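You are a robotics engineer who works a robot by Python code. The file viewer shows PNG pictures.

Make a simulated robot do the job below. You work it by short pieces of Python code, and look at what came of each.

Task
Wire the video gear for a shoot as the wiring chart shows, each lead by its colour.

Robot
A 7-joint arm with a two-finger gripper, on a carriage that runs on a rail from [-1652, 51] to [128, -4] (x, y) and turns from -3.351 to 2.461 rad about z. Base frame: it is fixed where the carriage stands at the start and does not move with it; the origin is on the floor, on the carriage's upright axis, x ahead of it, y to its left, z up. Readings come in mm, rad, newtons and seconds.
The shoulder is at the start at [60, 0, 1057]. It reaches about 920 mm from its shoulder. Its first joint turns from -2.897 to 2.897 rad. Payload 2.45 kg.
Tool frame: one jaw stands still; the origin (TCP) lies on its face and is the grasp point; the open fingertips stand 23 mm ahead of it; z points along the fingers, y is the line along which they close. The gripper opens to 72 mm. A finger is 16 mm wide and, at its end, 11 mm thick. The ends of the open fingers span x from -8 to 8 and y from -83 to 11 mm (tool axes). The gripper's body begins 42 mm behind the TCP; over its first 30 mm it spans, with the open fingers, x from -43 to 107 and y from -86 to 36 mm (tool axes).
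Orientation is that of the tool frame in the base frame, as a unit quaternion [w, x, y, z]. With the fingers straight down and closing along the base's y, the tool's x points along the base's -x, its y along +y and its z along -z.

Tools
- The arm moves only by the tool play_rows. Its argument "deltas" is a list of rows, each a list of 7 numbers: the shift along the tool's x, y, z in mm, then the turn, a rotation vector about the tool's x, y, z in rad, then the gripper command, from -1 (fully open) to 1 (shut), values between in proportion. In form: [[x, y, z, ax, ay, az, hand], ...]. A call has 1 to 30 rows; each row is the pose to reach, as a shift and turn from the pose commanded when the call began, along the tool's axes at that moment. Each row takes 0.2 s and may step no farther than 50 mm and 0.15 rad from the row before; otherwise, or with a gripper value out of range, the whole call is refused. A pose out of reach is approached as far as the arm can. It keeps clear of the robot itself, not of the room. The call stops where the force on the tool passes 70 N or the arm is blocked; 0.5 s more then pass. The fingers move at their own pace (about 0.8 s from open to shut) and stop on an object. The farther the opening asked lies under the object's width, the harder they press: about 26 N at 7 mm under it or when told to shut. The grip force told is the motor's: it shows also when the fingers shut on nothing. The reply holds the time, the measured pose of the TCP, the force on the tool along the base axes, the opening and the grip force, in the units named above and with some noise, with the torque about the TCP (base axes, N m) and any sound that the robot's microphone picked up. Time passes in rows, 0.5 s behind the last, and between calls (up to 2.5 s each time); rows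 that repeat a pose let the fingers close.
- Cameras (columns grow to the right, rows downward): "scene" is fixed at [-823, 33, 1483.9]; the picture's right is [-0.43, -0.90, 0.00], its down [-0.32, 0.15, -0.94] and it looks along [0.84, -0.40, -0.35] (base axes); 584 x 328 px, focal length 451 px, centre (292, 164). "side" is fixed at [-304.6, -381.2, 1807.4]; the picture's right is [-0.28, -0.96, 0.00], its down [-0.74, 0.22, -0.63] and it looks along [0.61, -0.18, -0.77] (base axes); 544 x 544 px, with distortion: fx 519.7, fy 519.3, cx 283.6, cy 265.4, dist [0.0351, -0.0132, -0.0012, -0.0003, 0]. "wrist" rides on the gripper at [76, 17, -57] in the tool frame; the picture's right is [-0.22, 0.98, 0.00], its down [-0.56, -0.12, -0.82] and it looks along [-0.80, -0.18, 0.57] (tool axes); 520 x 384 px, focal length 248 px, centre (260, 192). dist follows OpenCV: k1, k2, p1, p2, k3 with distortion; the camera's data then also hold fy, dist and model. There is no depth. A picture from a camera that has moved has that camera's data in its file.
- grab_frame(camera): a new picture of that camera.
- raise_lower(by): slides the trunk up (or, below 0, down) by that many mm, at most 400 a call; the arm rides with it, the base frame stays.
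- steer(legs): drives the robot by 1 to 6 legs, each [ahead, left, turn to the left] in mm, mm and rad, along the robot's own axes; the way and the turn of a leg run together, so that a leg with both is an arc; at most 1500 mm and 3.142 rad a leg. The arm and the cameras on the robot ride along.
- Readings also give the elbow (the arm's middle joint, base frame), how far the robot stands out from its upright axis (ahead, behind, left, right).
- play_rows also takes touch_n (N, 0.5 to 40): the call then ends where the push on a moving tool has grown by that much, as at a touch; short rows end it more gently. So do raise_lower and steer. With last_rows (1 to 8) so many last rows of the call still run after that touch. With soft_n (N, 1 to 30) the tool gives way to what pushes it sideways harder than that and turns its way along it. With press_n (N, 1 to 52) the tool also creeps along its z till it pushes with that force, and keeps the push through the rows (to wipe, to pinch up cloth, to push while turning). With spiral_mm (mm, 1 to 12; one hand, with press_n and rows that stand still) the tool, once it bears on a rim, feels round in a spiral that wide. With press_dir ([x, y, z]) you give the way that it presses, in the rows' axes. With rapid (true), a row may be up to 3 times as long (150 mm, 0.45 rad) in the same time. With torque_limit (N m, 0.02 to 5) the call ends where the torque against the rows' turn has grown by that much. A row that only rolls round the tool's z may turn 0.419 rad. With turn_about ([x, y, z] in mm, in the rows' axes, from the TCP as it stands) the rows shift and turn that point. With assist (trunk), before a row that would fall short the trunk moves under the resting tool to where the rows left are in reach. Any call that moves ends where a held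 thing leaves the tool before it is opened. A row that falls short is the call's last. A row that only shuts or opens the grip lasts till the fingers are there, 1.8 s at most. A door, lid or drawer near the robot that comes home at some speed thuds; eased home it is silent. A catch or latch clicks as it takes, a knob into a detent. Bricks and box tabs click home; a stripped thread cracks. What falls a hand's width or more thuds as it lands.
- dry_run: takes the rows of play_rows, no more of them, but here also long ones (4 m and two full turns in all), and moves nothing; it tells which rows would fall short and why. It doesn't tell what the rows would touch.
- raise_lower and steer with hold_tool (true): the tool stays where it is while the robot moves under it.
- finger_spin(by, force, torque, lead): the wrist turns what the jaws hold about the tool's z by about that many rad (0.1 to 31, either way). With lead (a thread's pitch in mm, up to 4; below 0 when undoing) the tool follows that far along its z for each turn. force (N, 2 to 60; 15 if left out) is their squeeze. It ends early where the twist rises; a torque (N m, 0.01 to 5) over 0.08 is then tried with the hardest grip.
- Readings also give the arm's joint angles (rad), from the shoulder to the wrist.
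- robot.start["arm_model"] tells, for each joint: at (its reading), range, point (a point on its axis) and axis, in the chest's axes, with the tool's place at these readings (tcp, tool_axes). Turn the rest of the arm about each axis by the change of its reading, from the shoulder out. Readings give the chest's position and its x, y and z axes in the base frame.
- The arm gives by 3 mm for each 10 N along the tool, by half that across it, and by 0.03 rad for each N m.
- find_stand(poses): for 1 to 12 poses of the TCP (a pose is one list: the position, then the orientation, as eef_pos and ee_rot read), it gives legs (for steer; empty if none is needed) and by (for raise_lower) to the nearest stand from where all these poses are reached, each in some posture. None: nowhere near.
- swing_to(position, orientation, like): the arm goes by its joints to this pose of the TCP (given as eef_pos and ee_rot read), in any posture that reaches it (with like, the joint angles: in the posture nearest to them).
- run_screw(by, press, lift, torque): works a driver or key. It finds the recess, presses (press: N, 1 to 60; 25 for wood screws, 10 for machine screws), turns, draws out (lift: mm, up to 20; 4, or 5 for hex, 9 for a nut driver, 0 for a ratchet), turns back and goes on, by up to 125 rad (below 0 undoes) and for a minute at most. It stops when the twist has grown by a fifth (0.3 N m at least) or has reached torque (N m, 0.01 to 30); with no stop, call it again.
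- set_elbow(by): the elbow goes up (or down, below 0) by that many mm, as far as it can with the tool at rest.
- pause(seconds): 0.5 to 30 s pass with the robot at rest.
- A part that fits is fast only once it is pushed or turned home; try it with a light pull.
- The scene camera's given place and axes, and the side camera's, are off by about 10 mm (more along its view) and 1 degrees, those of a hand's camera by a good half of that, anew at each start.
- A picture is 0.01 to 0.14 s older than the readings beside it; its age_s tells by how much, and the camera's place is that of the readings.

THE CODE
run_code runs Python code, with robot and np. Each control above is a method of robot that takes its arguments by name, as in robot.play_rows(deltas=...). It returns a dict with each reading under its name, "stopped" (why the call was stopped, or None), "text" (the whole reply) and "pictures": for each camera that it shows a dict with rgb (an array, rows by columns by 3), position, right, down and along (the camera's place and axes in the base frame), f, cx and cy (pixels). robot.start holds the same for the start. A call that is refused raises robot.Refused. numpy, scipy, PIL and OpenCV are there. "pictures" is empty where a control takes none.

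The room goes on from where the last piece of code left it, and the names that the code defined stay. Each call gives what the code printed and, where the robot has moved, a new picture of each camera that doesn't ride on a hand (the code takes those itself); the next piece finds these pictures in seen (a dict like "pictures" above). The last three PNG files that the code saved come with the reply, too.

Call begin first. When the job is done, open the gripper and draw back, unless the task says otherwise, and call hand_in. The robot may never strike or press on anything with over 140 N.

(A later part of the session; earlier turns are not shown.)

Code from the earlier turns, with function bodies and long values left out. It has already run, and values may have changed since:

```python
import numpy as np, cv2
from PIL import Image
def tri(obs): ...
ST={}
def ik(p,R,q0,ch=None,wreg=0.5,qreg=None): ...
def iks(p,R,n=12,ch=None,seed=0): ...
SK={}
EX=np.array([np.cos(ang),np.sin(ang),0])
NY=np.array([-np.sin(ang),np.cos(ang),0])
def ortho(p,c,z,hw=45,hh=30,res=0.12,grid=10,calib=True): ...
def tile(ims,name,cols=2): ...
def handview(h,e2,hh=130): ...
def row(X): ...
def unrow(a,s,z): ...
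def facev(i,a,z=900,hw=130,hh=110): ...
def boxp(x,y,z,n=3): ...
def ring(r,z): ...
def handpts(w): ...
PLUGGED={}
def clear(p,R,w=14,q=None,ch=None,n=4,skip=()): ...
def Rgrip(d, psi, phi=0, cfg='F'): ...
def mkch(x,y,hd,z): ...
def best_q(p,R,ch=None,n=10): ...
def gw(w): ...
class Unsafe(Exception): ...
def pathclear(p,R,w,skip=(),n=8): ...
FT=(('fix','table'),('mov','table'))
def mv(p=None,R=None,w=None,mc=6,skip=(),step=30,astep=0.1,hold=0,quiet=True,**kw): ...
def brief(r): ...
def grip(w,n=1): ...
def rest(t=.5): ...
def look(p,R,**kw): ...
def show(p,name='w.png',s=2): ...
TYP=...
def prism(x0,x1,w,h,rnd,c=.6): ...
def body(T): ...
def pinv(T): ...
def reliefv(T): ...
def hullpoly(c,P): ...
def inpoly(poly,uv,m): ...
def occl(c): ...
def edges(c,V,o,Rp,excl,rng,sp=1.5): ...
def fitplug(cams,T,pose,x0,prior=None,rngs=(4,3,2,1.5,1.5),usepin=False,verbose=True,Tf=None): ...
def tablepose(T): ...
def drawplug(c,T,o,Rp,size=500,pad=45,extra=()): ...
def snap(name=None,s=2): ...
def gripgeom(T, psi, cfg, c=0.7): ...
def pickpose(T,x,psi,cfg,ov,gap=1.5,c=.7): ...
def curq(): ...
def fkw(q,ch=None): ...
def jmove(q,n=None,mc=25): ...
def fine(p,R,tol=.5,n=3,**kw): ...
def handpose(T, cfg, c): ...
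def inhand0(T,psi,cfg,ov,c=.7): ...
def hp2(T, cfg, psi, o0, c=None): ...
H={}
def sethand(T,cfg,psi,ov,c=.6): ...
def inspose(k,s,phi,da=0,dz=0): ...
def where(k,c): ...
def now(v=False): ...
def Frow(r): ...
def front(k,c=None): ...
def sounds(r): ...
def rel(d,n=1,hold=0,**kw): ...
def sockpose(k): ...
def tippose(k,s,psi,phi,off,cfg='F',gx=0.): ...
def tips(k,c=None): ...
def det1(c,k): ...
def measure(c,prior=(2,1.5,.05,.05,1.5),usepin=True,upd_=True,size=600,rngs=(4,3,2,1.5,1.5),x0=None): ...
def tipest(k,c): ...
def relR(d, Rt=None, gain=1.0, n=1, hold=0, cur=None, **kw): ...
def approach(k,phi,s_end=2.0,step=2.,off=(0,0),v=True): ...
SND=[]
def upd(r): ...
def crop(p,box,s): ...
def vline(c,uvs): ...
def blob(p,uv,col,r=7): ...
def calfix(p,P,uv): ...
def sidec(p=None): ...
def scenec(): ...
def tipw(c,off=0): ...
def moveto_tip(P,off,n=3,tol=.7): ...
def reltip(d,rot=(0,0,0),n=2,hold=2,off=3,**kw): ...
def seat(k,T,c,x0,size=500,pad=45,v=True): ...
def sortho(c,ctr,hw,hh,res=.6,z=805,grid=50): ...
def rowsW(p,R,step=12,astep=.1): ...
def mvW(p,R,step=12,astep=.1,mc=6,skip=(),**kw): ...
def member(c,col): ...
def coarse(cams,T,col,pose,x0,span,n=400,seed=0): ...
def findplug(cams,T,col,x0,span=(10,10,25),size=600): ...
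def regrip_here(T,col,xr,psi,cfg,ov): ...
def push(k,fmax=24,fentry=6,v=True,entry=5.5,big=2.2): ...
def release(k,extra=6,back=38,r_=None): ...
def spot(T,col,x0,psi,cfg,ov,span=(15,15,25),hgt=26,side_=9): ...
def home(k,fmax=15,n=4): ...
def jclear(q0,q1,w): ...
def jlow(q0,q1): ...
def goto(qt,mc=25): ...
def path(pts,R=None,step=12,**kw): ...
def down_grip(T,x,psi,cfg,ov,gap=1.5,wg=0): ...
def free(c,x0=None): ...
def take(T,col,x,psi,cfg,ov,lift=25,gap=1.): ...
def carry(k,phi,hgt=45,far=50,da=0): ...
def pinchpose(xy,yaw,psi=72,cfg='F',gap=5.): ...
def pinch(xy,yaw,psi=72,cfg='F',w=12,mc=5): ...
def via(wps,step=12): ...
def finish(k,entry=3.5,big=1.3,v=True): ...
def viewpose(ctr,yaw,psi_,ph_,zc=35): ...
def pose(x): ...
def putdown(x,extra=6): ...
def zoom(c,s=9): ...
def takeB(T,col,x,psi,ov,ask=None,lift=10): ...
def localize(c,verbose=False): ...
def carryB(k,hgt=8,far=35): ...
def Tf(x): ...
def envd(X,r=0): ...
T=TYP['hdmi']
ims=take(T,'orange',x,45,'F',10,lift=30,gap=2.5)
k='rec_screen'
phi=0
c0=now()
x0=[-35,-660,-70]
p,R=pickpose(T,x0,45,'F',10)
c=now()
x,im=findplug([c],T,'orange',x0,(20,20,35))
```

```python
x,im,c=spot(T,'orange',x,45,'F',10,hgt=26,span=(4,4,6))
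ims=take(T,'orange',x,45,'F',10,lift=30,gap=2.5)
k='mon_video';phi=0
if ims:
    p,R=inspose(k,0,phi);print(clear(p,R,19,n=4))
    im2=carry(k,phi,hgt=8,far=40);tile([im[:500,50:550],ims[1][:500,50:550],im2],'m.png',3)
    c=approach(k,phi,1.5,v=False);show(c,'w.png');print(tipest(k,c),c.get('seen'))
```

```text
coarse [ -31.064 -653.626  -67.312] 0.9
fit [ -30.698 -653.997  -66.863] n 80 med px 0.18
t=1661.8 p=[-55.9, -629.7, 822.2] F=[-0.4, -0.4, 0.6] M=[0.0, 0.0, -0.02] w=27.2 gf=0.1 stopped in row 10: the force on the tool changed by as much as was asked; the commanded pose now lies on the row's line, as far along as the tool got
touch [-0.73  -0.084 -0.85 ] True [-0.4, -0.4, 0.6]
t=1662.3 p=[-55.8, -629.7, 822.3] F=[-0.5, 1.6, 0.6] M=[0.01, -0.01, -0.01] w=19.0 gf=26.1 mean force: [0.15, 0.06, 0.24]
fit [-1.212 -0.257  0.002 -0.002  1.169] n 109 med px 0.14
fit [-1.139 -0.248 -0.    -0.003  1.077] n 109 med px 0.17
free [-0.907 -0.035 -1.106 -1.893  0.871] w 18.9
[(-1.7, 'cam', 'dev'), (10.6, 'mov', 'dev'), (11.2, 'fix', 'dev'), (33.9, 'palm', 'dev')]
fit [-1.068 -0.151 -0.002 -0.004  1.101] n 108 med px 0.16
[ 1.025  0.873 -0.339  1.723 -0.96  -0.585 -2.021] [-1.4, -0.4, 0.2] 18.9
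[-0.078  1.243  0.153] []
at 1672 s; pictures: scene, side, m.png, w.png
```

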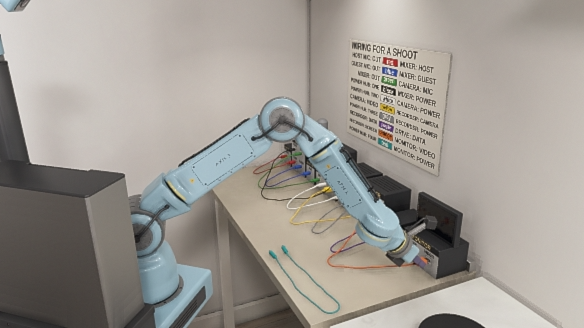

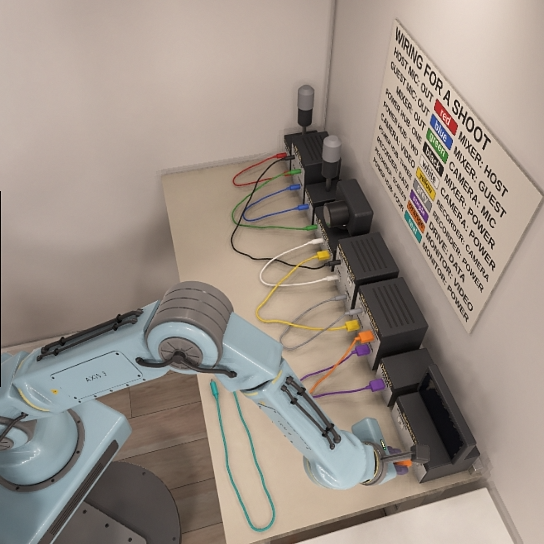

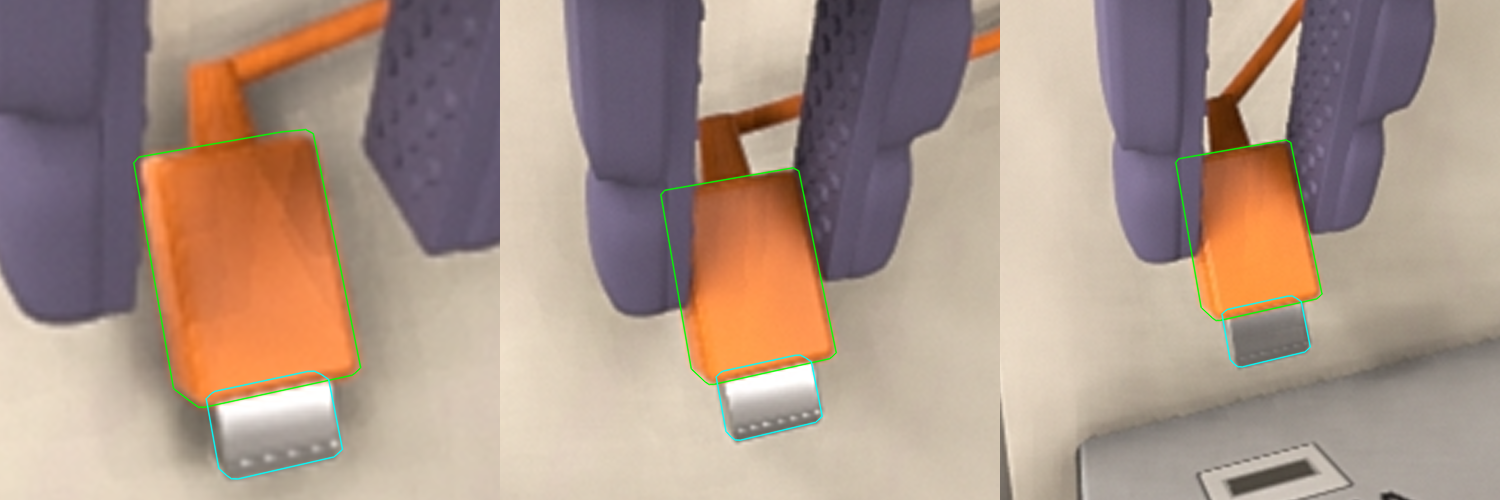

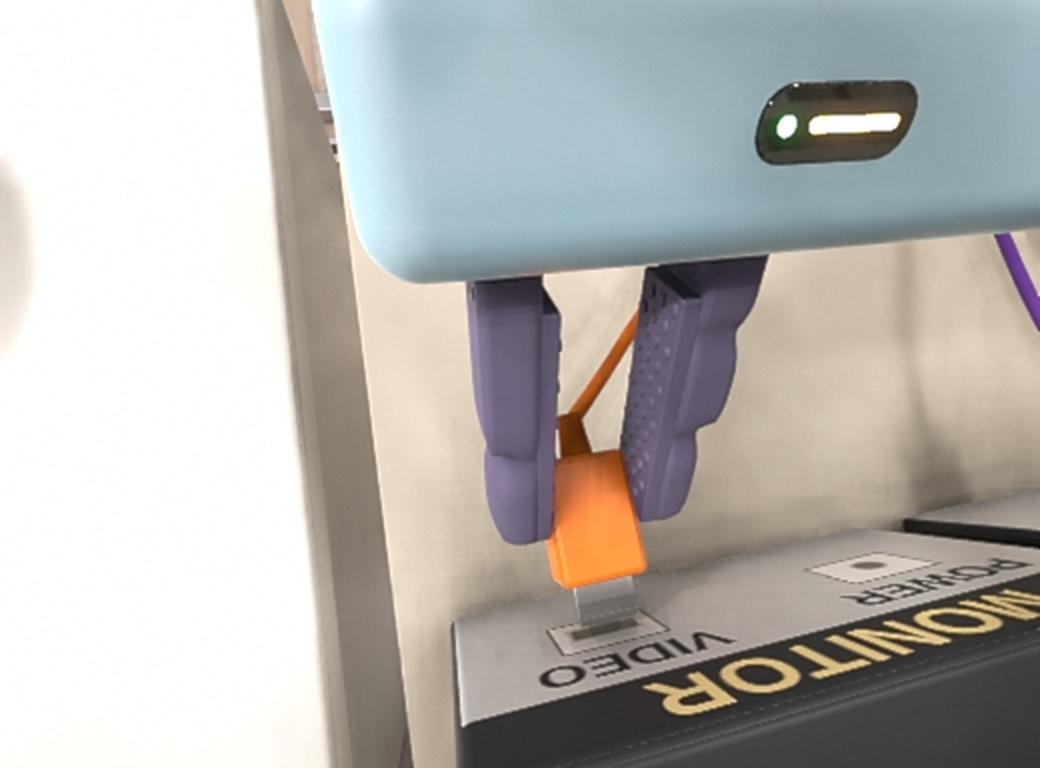

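```python
rel(-EX*.8,1,2)
if finish(k,entry=2.2):
    mv(ST['p']+[20,45,50]);print(curq())
    T=TYP['dc'];x0=[220,-430,-7];p,R=pickpose(T,x0,73,'B',14.5);print(clear(p,R,18,skip=FT));print(iks(p,R,10))
    s=sidec();Image.fromarray(sortho(s,(100,-540),250,200,res=.5)).save('o.png')
```

```text
[-0.814 -0.431  0.345] [ 0.637  0.1   -0.34 ] 18.9 []
  [-1.305 -0.559 -0.408] [ 0.176 -0.195 -0.57 ] 18.9 []
  [-1.559 -1.37  -0.878] [ 0.108  1.714 -1.29 ] 18.9 []
  [-1.259 -2.607 -0.943] [ 0.05   3.263 -2.7  ] 18.9 []
  [-1.238 -3.015 -0.991] [ 0.472  5.807 -0.71 ] 18.9 []
  [-0.497 -4.424 -0.625] [ 1.494  7.069 -0.53 ] 18.9 []
  [-0.947 -3.894 -0.623] [1.624 8.063 1.03 ] 18.9 []
  [-0.816 -5.564 -0.426] [ 1.305 10.325  1.54 ] 18.9 []
  [-0.758 -7.626 -0.277] [-0.034  9.283  1.01 ] 18.9 []
  SOUND 1679.7 heard: snap
  [-0.807 -7.692 -0.315] [ 0.154  9.029 -0.61 ] 18.9 ['heard: snap']
  [-1.371 -9.045 -0.195] [ 0.221  8.801 -0.54 ] 18.9 []
  [-1.367 -9.174 -0.179] [ 0.699 11.477  0.2  ] 18.9 []
snap [ 0.699 11.477  0.2  ]
  home [-0.622 -9.176 -0.171] [ 1.349 14.108  0.03 ]
  home [-0.65  -9.148 -0.202] [ 3.235 16.887  0.06 ]
depth [-0.65  -9.148 -0.202]
[ 1.002  0.654 -0.363  1.895 -1.091 -0.572 -1.955]
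[(32.3, 'palm', 'table'), (42.1, 'cam', 'table'), (76.4, 'motor', 'table'), (91.3, 'flange', 'table')]
[array([ 0.517,  0.647, -0.451,  2.326, -1.702, -0.689,  0.596]), array([ 1.398,  0.706,  0.649,  2.326,  2.719, -0.264,  2.166]), array([ 1.4  ,  0.707,  0.652,  2.326, -0.566,  0.265, -1.098])]
at 1687 s; pictures: scene, side, a.png, o.png
```

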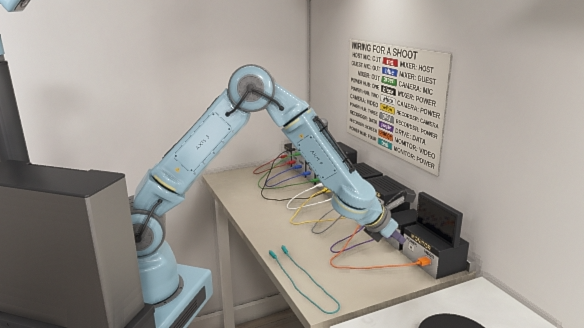

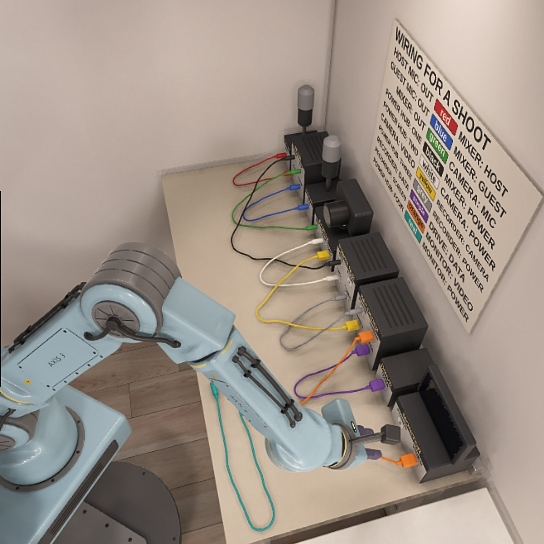

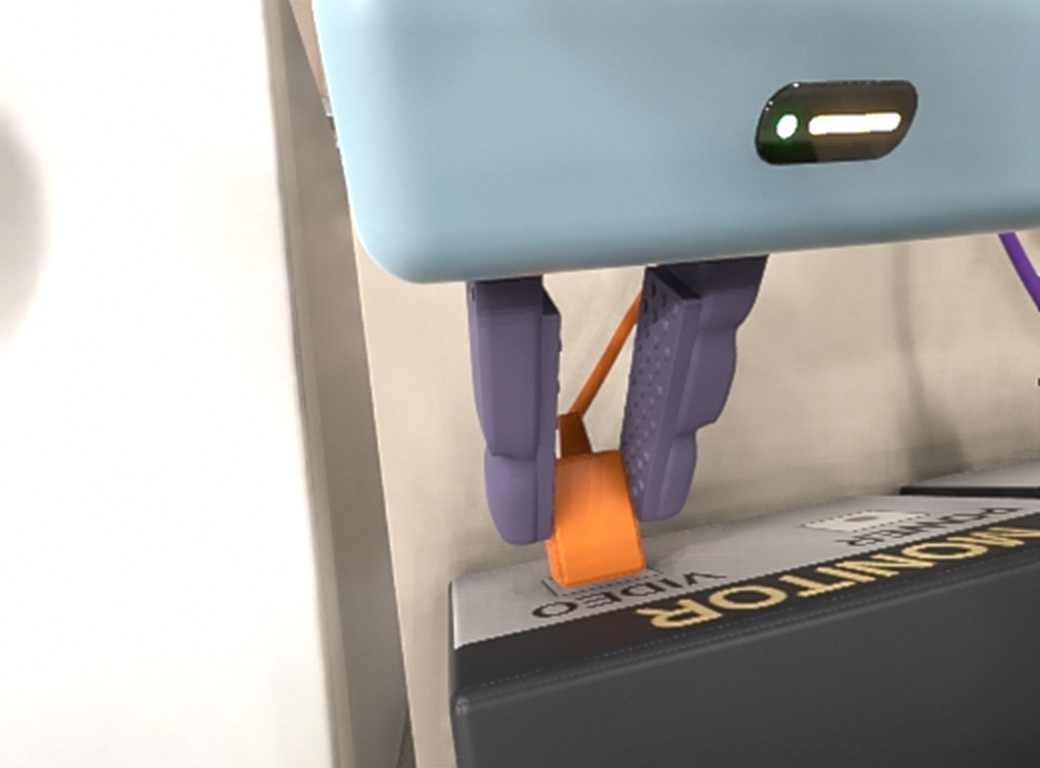

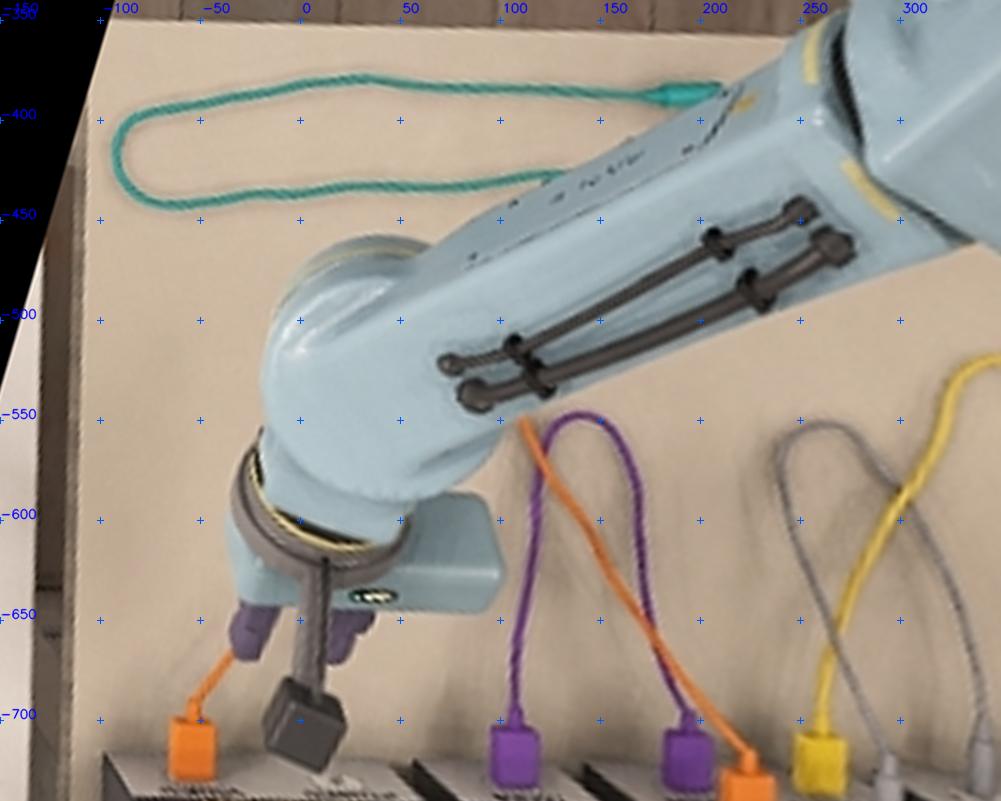

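```python
psi,ov=73,14.5
qt,e=ik(p+[0,0,90],R,np.array([1.3,.55,.5,2.25,-.1,.35,-1.5]));print(qt,e)
mv(ST['p']+[20,60,30]);goto(qt)
def spotB(T,col,x0,span=(8,8,10)):
    p,R=pickpose(T,x0,psi,'B',ov);mv(p+[0,0,24]+R[:,1]*14+R[:,0]*5,R,w=34,step=12);rest();c=now()
    x,im=findplug([c],T,col,x0,span);return x,im,c
x,im,c=spotB(T,'teal',x0,(10,10,15));show(c);Image.fromarray(im).save('m.png');print(curq())
```

```text
[ 1.416  0.444  0.654  2.286 -0.068  0.533 -1.652] 0.0006262837833505485
jmove (118.0, 'fix', 'table') [ 1.196  0.337  0.129  2.286 -0.674 -0.014 -1.738]
jmove (85.2, 'fix', 'table') [ 1.396  0.436  0.63   2.285 -0.051  0.538 -1.676]
coarse [ 217.008 -428.653   -9.14 ] 0.8
fit [ 217.139 -427.823   -7.239] n 74 med px 0.2
[ 1.351  0.588  0.555  2.363 -0.044  0.291 -1.62 ]
at 1696 s; pictures: scene, side, w.png, m.png
```

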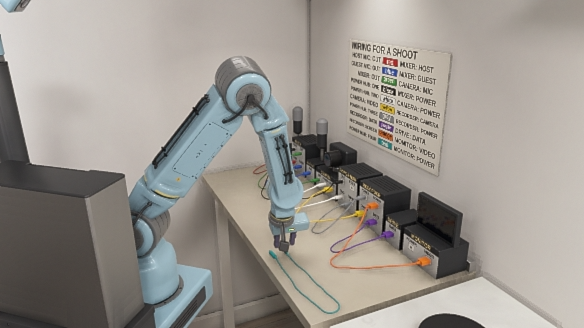

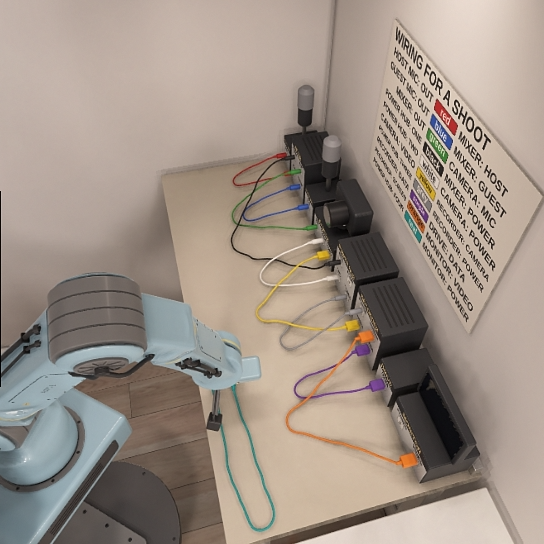

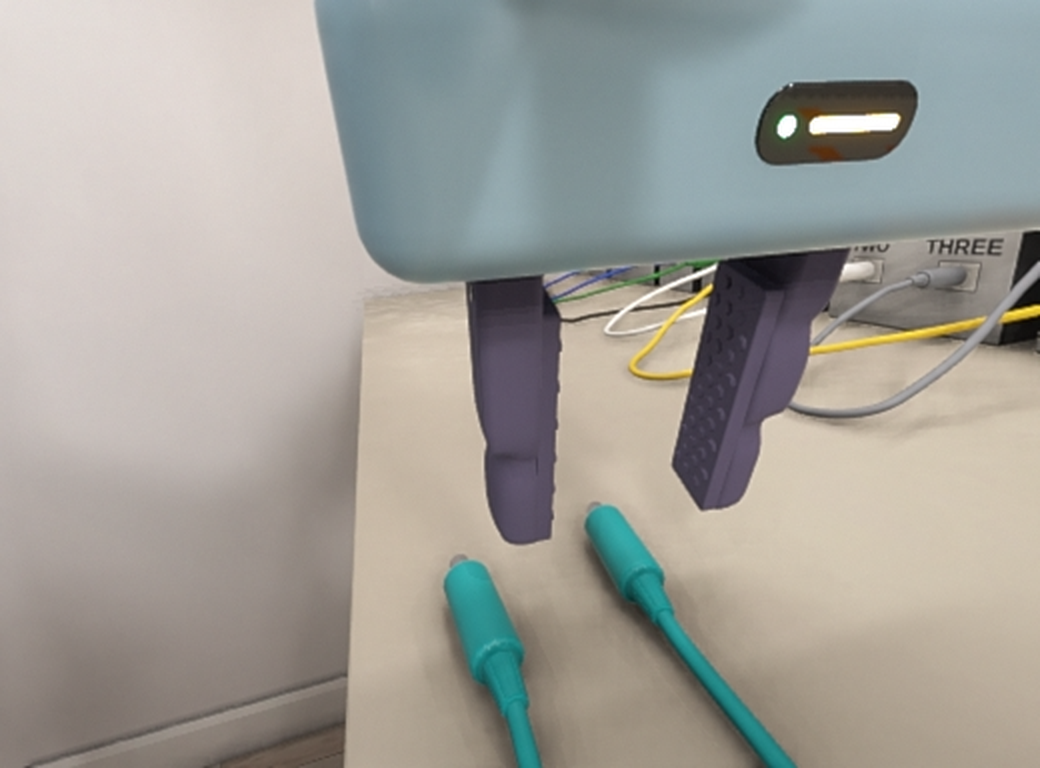

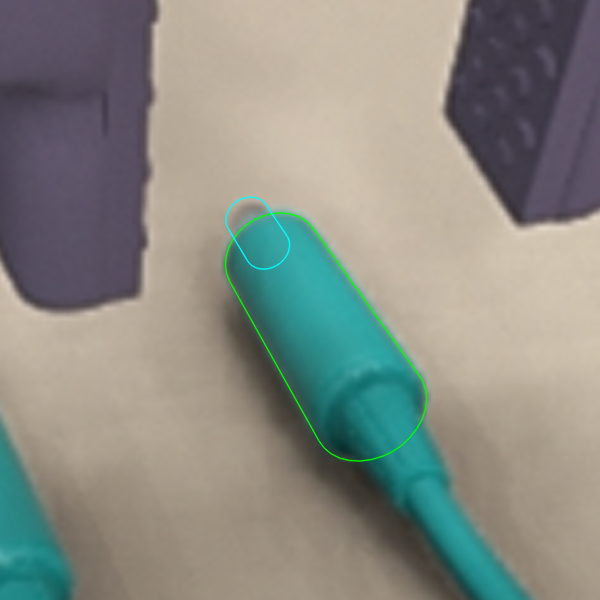

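```python
import inspect
print(x, psi, ov, T, PLUGGED)
print(now())
```

```text
[ 217.139 -427.823   -7.239] 73 14.5 {'w': 11.5, 'h': 11.5, 'L': 28.0, 'pin': 9.5, 'pw': 5.5, 'ph': 5.5, 'rnd': True} {'guest_out': 7, 'host_out': 7, 'mix_host': 6.75, 'mix_guest': 6.75, 'mix_power': 5.75, 'mix_out': 5.75, 'cam_mic': 5.75, 'hub3': 5.75, 'hub2': 5.75, 'hub1': 5.75, 'cam_power': 5.75, 'rec_camera': 10.0, 'cam_video': 10.0, 'rec_power': 5.75, 'drive_data': 10.0, 'rec_data': 10.0, 'rec_screen': 10.0, 'mon_video': 10.0}
{'position': array([ 103.251, -370.904,  890.628]), 'right': array([0.313, 0.947, 0.075]), 'down': array([ 0.268, -0.164,  0.949]), 'along': array([ 0.911, -0.277, -0.305]), 'f': 247.8, 'cx': 260.0, 'cy': 192.0, 'age_s': 0.027, 'rgb': array([[[209, 194, 173],
        [210, 195, 174],
        [209, 193, 174],
        ...,
        [163, 151, 143],
        [165, 153, 145],
        [164, 152, 145]],

       [[210, 195, 175],
        [210, 195, 175],
        [207, 192, 173],
        ...,
        [163, 150, 142],
        [164, 152, 144],
        [165, 153, 145]],

       [[208, 194, 174],
        [210, 196, 177],
        [208, 193, 174],
        ...,
        [163, 151, 143],
        [163, 152, 143],
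        [164, 153, 144]],

       ...,

       [[188, 213, 221],
        [189, 213, 222],
        [189, 214, 222],
        ...,
        [254, 254, 254],
        [255, 255, 255],
        [254, 254, 255]],

       [[189, 215, 222],
        [189, 213, 221],
        [190, 215, 222],
        ...,
        [255, 255, 255],
        [255, 255, 255],
        [254, 254, 255]],

       [[188, 213, 221],
        [189, 214, 221],
        [191, 216, 223],
        ...,
        [253, 252, 253],
        [255, 255, 255],
        [254, 254, 254]]], shape=(384, 520, 3), dtype=uint8), 'tp': array([ 191.159, -403.505,  849.101]), 'tR': array([[-0.947,  0.12 ,  0.297],
       [ 0.117,  0.993, -0.029],
       [-0.298,  0.007, -0.954]]), 'id': 860, 'w': 34.0, 'seen': []}
at 1696 s; pictures: none, as the robot has not moved
```

```python
ims=takeB(T,'teal',x,psi,ov)
print(ims is None)
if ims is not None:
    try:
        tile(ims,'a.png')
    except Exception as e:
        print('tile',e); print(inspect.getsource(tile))
print(H['x'])
```

```text
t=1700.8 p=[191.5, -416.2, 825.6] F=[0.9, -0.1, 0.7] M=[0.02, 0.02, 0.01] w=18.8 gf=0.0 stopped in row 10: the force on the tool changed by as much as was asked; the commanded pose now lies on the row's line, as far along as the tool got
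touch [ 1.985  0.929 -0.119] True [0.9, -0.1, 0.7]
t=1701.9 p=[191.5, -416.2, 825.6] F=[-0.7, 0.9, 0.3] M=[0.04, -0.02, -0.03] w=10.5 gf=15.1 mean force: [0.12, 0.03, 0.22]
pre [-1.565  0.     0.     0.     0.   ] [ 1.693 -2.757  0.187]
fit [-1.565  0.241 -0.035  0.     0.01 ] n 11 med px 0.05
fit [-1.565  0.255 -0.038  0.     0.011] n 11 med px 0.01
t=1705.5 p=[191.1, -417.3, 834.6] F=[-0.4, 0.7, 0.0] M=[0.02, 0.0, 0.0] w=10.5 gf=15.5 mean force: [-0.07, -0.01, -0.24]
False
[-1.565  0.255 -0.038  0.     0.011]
at 1706 s; pictures: scene, side, a.png
```

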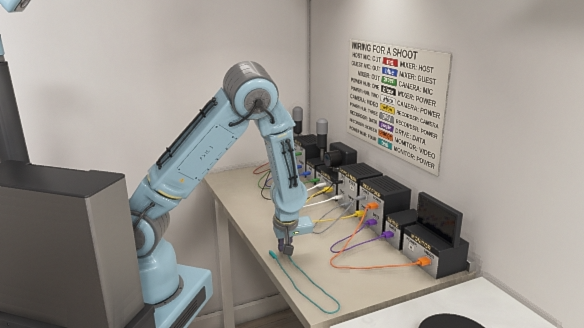

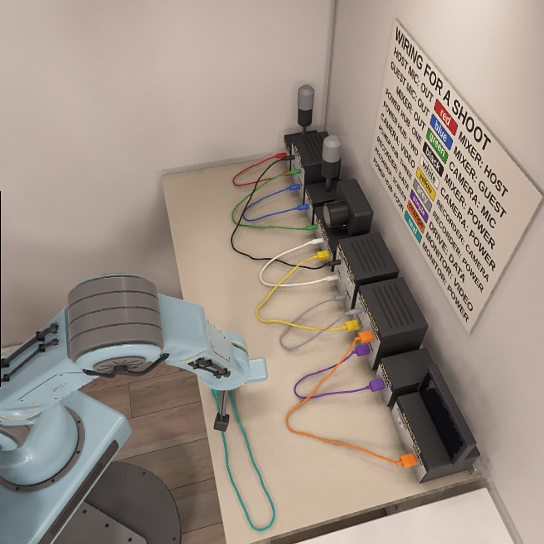

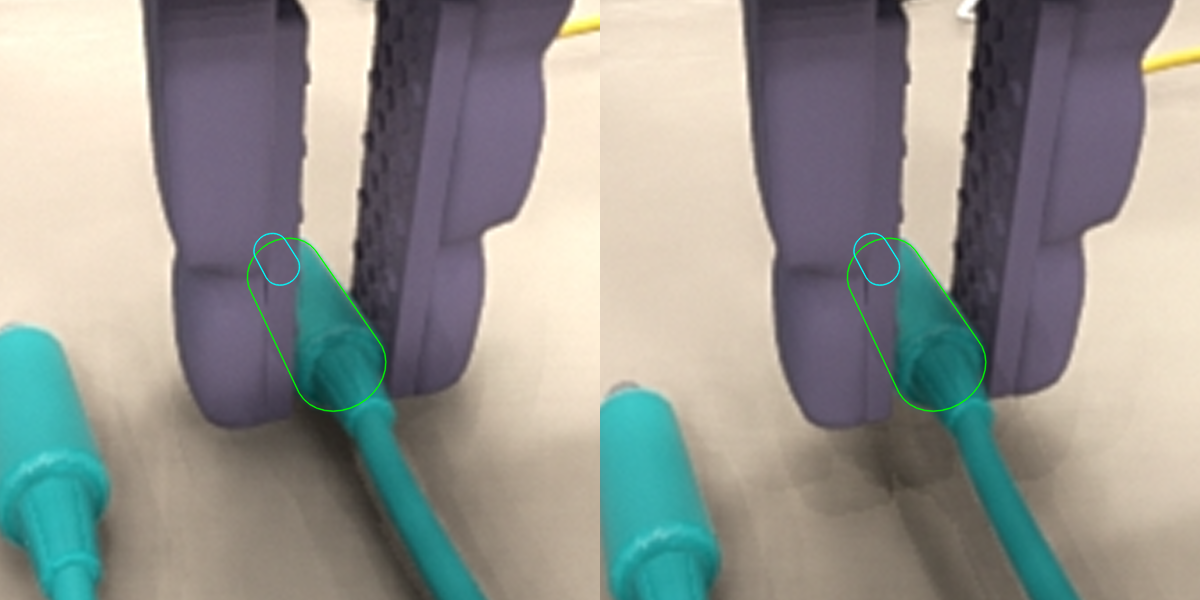

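```python
ok=via([((215,-440,850),-8),((205,-480,880),-15),((150,-570,890),-50),((40,-640,880),-82)])
print(ok);brief(ST['r']);c=now();show(c,'a.png');print(curq())
```

```text
True
t=1719.3 p=[39.9, -613.4, 897.2] F=[0.2, 0.3, -0.6] M=[0.0, -0.01, -0.02] w=10.5 gf=14.8
[ 1.061  0.682 -0.007  1.717  0.12   0.562 -0.757]
at 1719 s; pictures: scene, side, a.png
```

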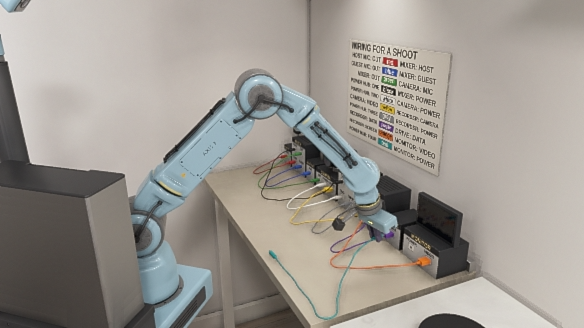

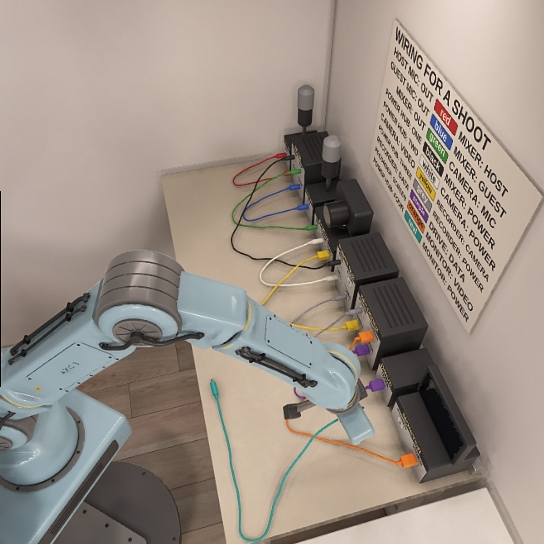

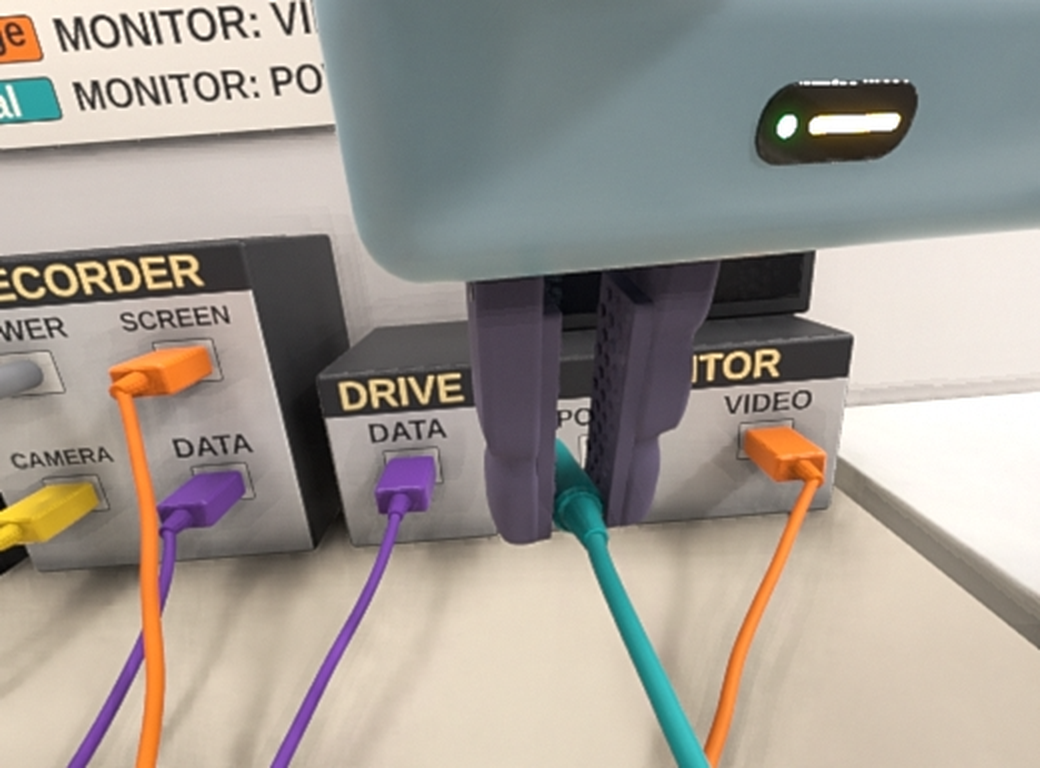

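```python
k='mon_power'
im=carryB(k);brief(ST['r'])
if im is not None:
    c=approach(k,0,1.5);show(c,'a.png');print(H['x'])
```

```text
fit [-1.565  0.467 -0.084  0.001  0.024] n 10 med px 0.18
[ 1.011  0.853 -0.101  1.496  0.136  0.607 -0.618] 10.5
t=1723.5 p=[12.4, -666.7, 859.0] F=[0.2, 0.4, 0.4] M=[0.02, 0.0, -0.03] w=10.5 gf=15.0
  appr [-0.221 11.915  0.489] [ 0.01  -0.116  0.068]
  appr [ 1.012 11.417 -0.029] [-0.009 -0.068  0.047]
  appr [ 0.069 10.004  1.193] [-0.033 -0.063  0.058]
  appr [ 0.803  7.069 -0.837] [ 0.104 -0.086 -0.395]
  appr [-0.983  6.129 -0.067] [ 0.151 -0.136 -0.426]
  appr [ 0.876  3.054 -0.369] [ 0.101 -0.088  0.134]
  appr [-0.181 -0.019  0.955] [ 0.092 -0.107  0.146]
  appr [0.099 0.546 0.091] [ 0.091 -0.076  0.171]
[-1.565  0.255 -0.038  0.     0.011]
at 1728 s; pictures: scene, side, a.png
```

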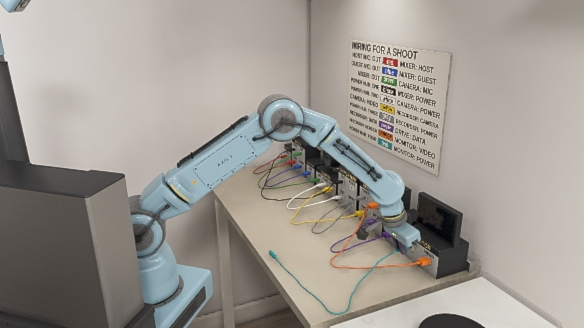

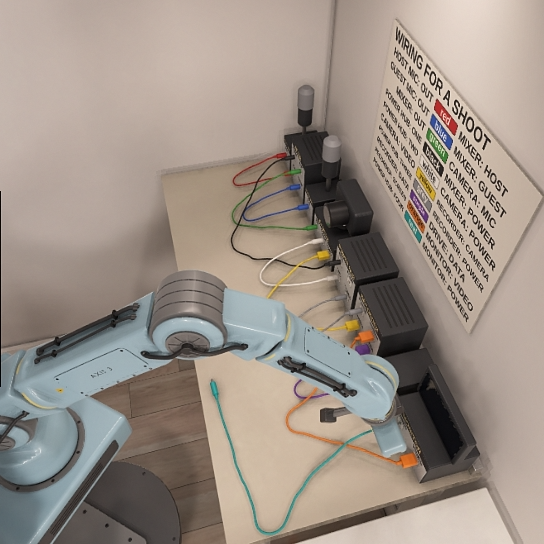

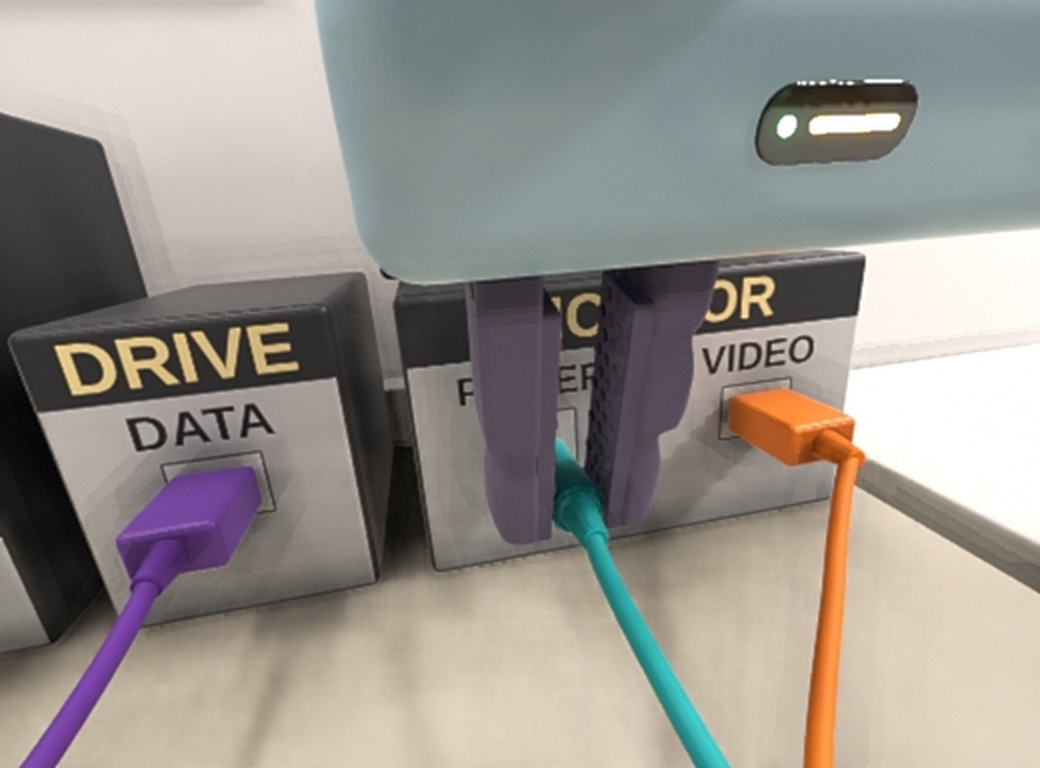

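```python
ok=finish(k,entry=2.5);print(ok,SND[-3:] if len(SND) else None)
```

```text
[-0.464 -0.464 -0.245] [ 0.371 -0.039  0.15 ] 10.5 []
  [ 0.099 -1.385  0.579] [-0.282  0.372  0.04 ] 10.5 []
  [-0.315 -1.401 -0.996] [-1.001  1.33  -0.14 ] 10.5 []
  [-0.998 -2.557 -0.72 ] [-1.568  2.183 -0.13 ] 10.5 []
  [-0.462 -3.277 -0.858] [-0.833  4.317 -0.47 ] 10.5 []
  [-0.42  -4.96  -0.074] [-1.158  5.137 -0.77 ] 10.5 []
  [-0.417 -5.298  0.046] [-0.61   7.185 -0.1  ] 10.5 []
  [-0.982 -5.446 -0.122] [0.622 9.103 0.27 ] 10.5 []
  [-0.222 -6.066  0.551] [-0.443 11.192  0.37 ] 10.5 []
  [-0.313 -6.12   0.46 ] [ 0.467 11.55   0.02 ] 10.5 []
  SOUND 1736.2 heard: snap
  [ 0.027 -9.325 -0.751] [-0.917  9.346  1.15 ] 10.5 ['heard: snap']
  [-0.178 -9.956 -0.121] [0.507 8.93  1.64 ] 10.5 []
  [ -0.284 -10.087  -1.185] [ 1.22  13.093  0.55 ] 10.5 []
snap [ 1.22  13.093  0.55 ]
  home [ -0.594 -10.299  -0.048] [ 2.056 15.85   0.85 ]
depth [ -0.594 -10.299  -0.048]
True [(1626.7, 'heard: snap'), (1679.7, 'heard: snap'), (1736.2, 'heard: snap')]
at 1742 s; pictures: scene, side, a.png
```

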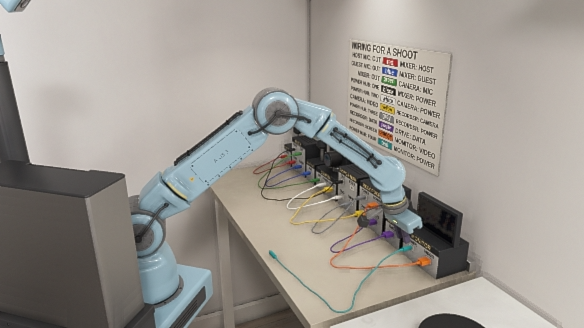

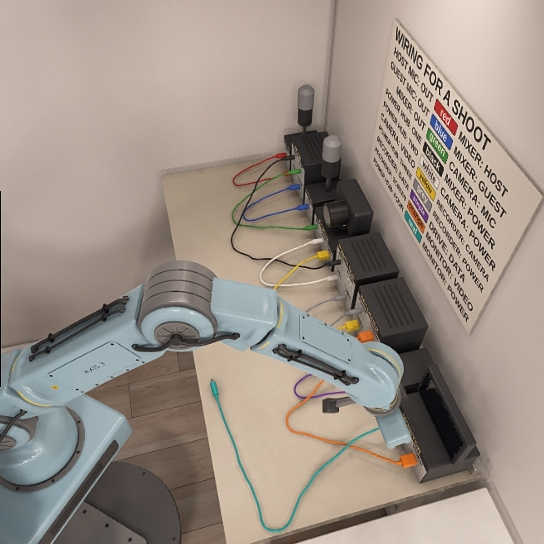

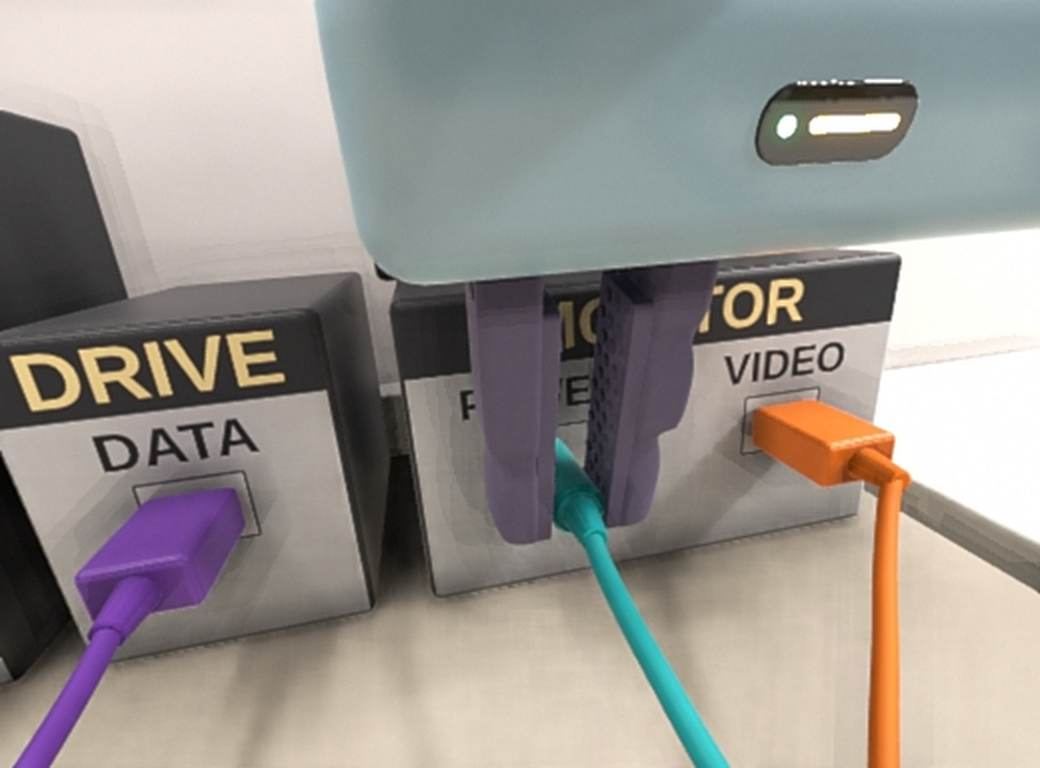

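```python
c=now();show(c,'a.png');print(curq(),ST['p'])
```

```text
[ 0.988  0.827 -0.129  1.421  0.091  0.721 -0.611] [  13.5 -680.6  894. ]
at 1742 s; pictures: a.png
```

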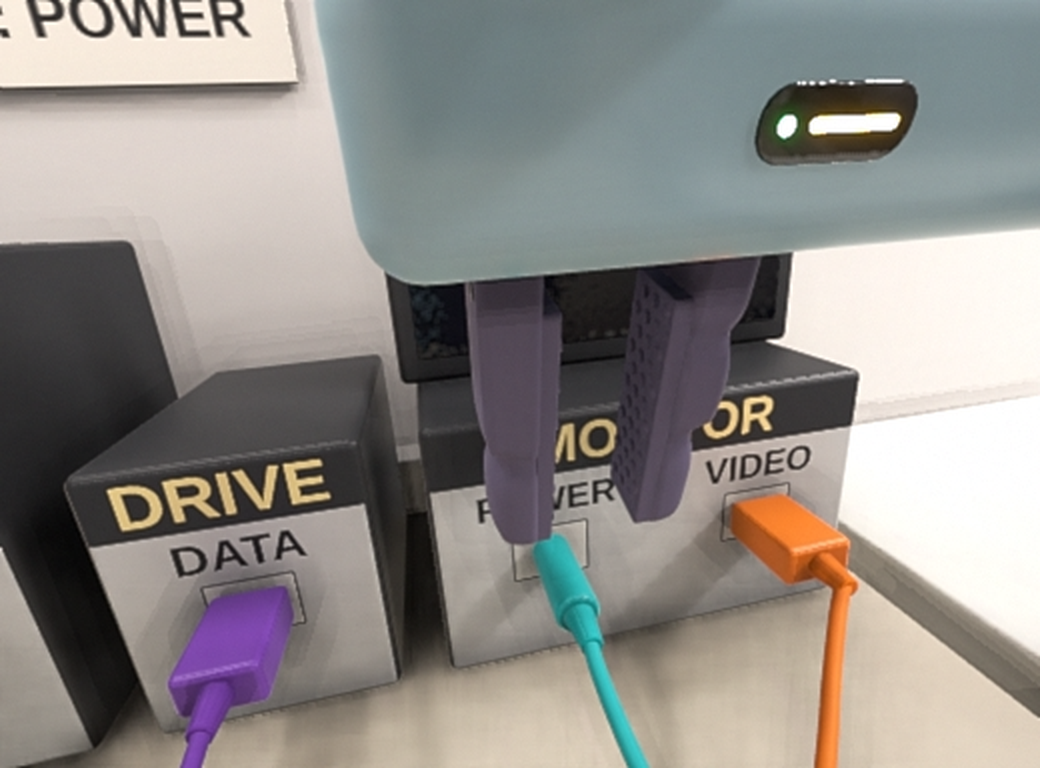

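```python
mv(ST['p']+NY*60+[0,0,40],skip=FT,step=15,touch_n=4) if NY[1]>0 else mv(ST['p']-NY*60+[0,0,40],skip=FT,step=15,touch_n=4)
brief(ST['r'])
x0=np.array([211,-386,2.])
p,R=pickpose(T,x0,psi,'B',ov)
q,e=ik(p+[0,0,90],R,[1.3,.55,.5,2.25,-.1,.35,-1.5]);print(q,e)
goto(q);brief(ST['r'])
x,im,c=spotB(T,'teal',x0);print(x,curq());tile([im],'a.png')
```

```text
t=1745.5 p=[16.9, -621.5, 934.3] F=[0.3, 0.4, 0.5] M=[-0.01, 0.01, -0.01] w=17.7 gf=0.0
[ 1.537  0.411  0.736  2.375 -0.086  0.551 -1.827] 0.0011446529353796183
jmove (74.9, 'motor', 'dev') [ 1.536  0.408  0.738  2.382 -0.082  0.538 -1.826]
t=1748.7 p=[182.7, -379.4, 914.3] F=[-0.5, -0.1, 0.2] M=[-0.02, 0.01, 0.06] w=17.7 gf=0.0
coarse [ 208.337 -386.618   -0.928] 0.8
fit [ 208.519 -385.648    1.43 ] n 74 med px 0.16
[ 208.519 -385.648    1.43 ] [ 1.431  0.571  0.593  2.454 -0.115  0.281 -1.733]
at 1751 s; pictures: scene, side, a.png
```

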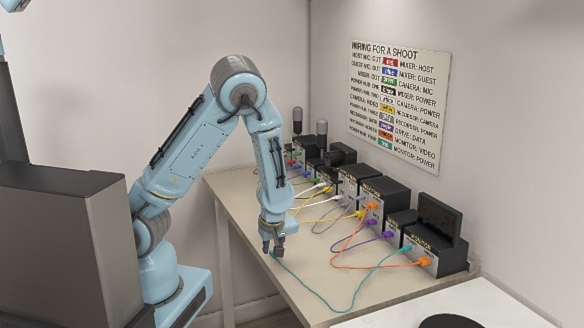

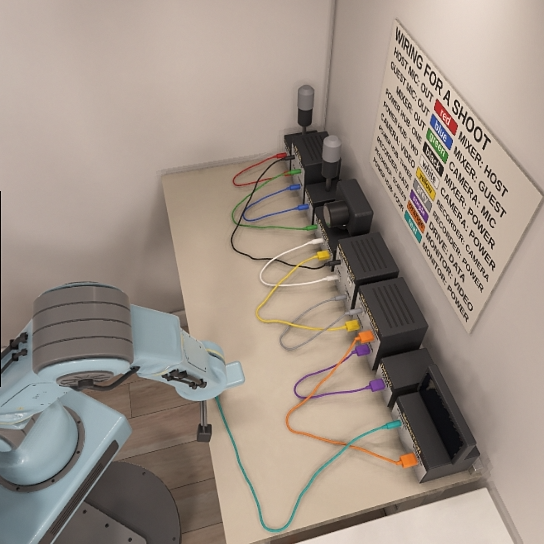

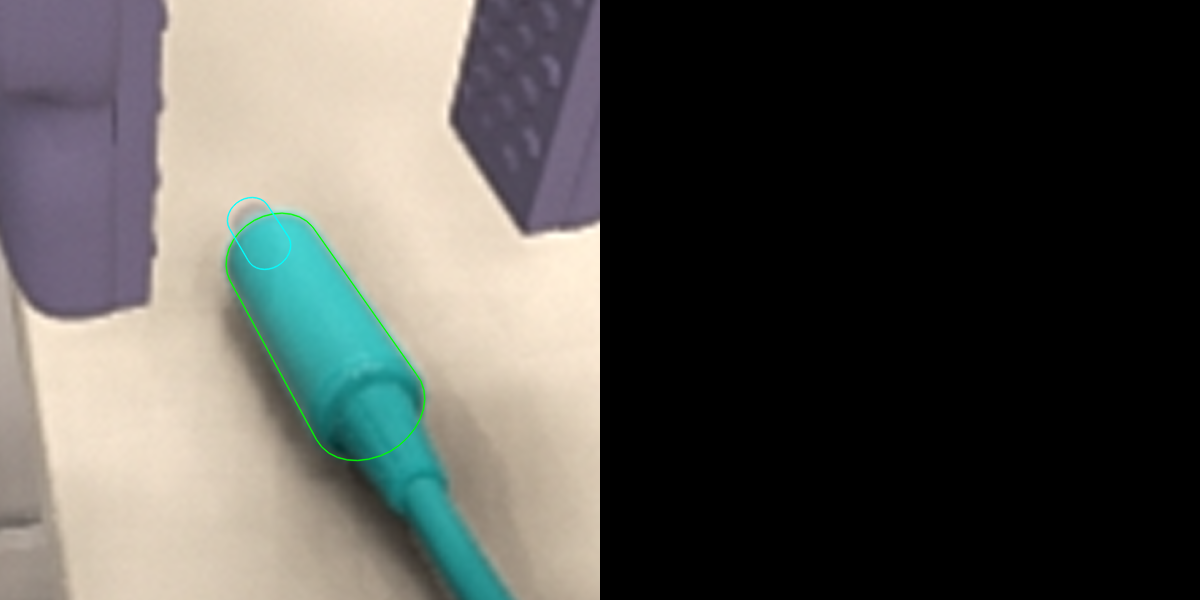

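```python
ims=takeB(T,'teal',x,psi,ov)
if ims is not None: tile(ims,'a.png')
print(H['x'], SK['hub4'], SK['hub3'], SK['hub2'], SK['hub1'])
```

```text
t=1756.3 p=[179.5, -379.2, 825.3] F=[0.1, -0.7, -0.4] M=[0.02, -0.02, 0.03] w=18.3 gf=0.1 stopped in row 10: the force on the tool changed by as much as was asked; the commanded pose now lies on the row's line, as far along as the tool got
touch [-0.194  0.489 -0.294] True [0.1, -0.7, -0.4]
t=1757.3 p=[179.5, -379.2, 825.3] F=[-0.9, 0.2, -0.3] M=[-0.01, -0.01, -0.02] w=10.9 gf=15.9 mean force: [0.34, -0.01, -0.09]
pre [0.394 0.    0.    0.    0.   ] [-0.183 -2.038  0.749]
fit [ 0.394  0.39  -0.039  0.     0.007] n 11 med px 0.05
fit [ 0.394  0.393 -0.039  0.     0.007] n 11 med px 0.01
t=1760.9 p=[180.8, -379.7, 834.6] F=[-0.3, -0.2, -0.2] M=[0.0, 0.02, -0.03] w=10.9 gf=15.3 mean force: [0.02, 0.12, 0.05]
[ 0.394  0.393 -0.039  0.     0.007] [ 316.107 -723.732  894.935] [ 316.031 -723.73   839.942] [ 375.963 -725.566  839.878] [ 376.035 -725.568  894.87 ]
at 1761 s; pictures: scene, side, a.png
```

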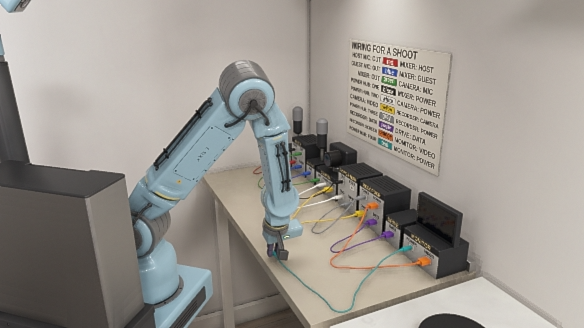

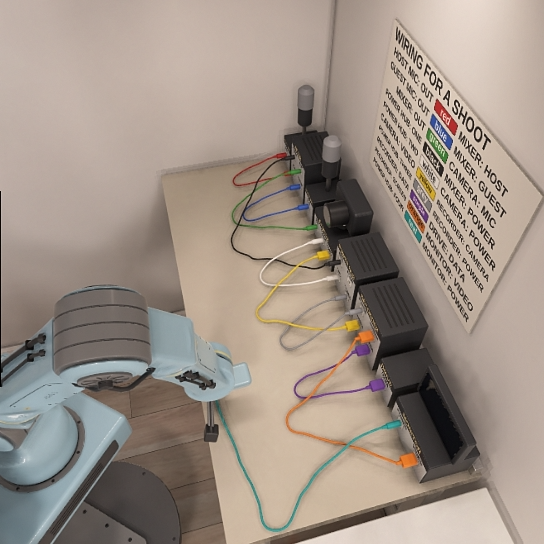

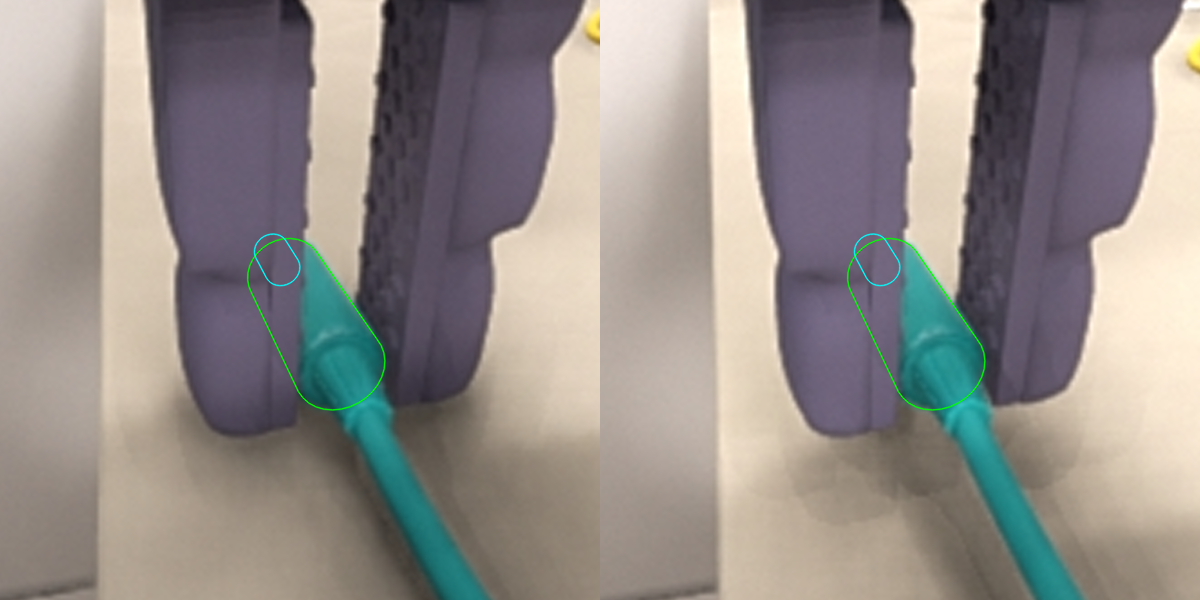

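```python
ok=via([((225,-400,860),-3),((275,-440,905),-20),((315,-520,925),-50),((320,-620,920),-85)])
print(ok);brief(ST['r']);c=now();show(c,'a.png');print(curq())
```

```text
True
t=1775.2 p=[322.9, -591.2, 937.1] F=[0.9, 0.7, -0.1] M=[-0.02, -0.02, 0.03] w=10.9 gf=15.9
[ 0.358  0.595 -0.22   1.754 -0.023  0.604 -0.063]
at 1775 s; pictures: scene, side, a.png
```

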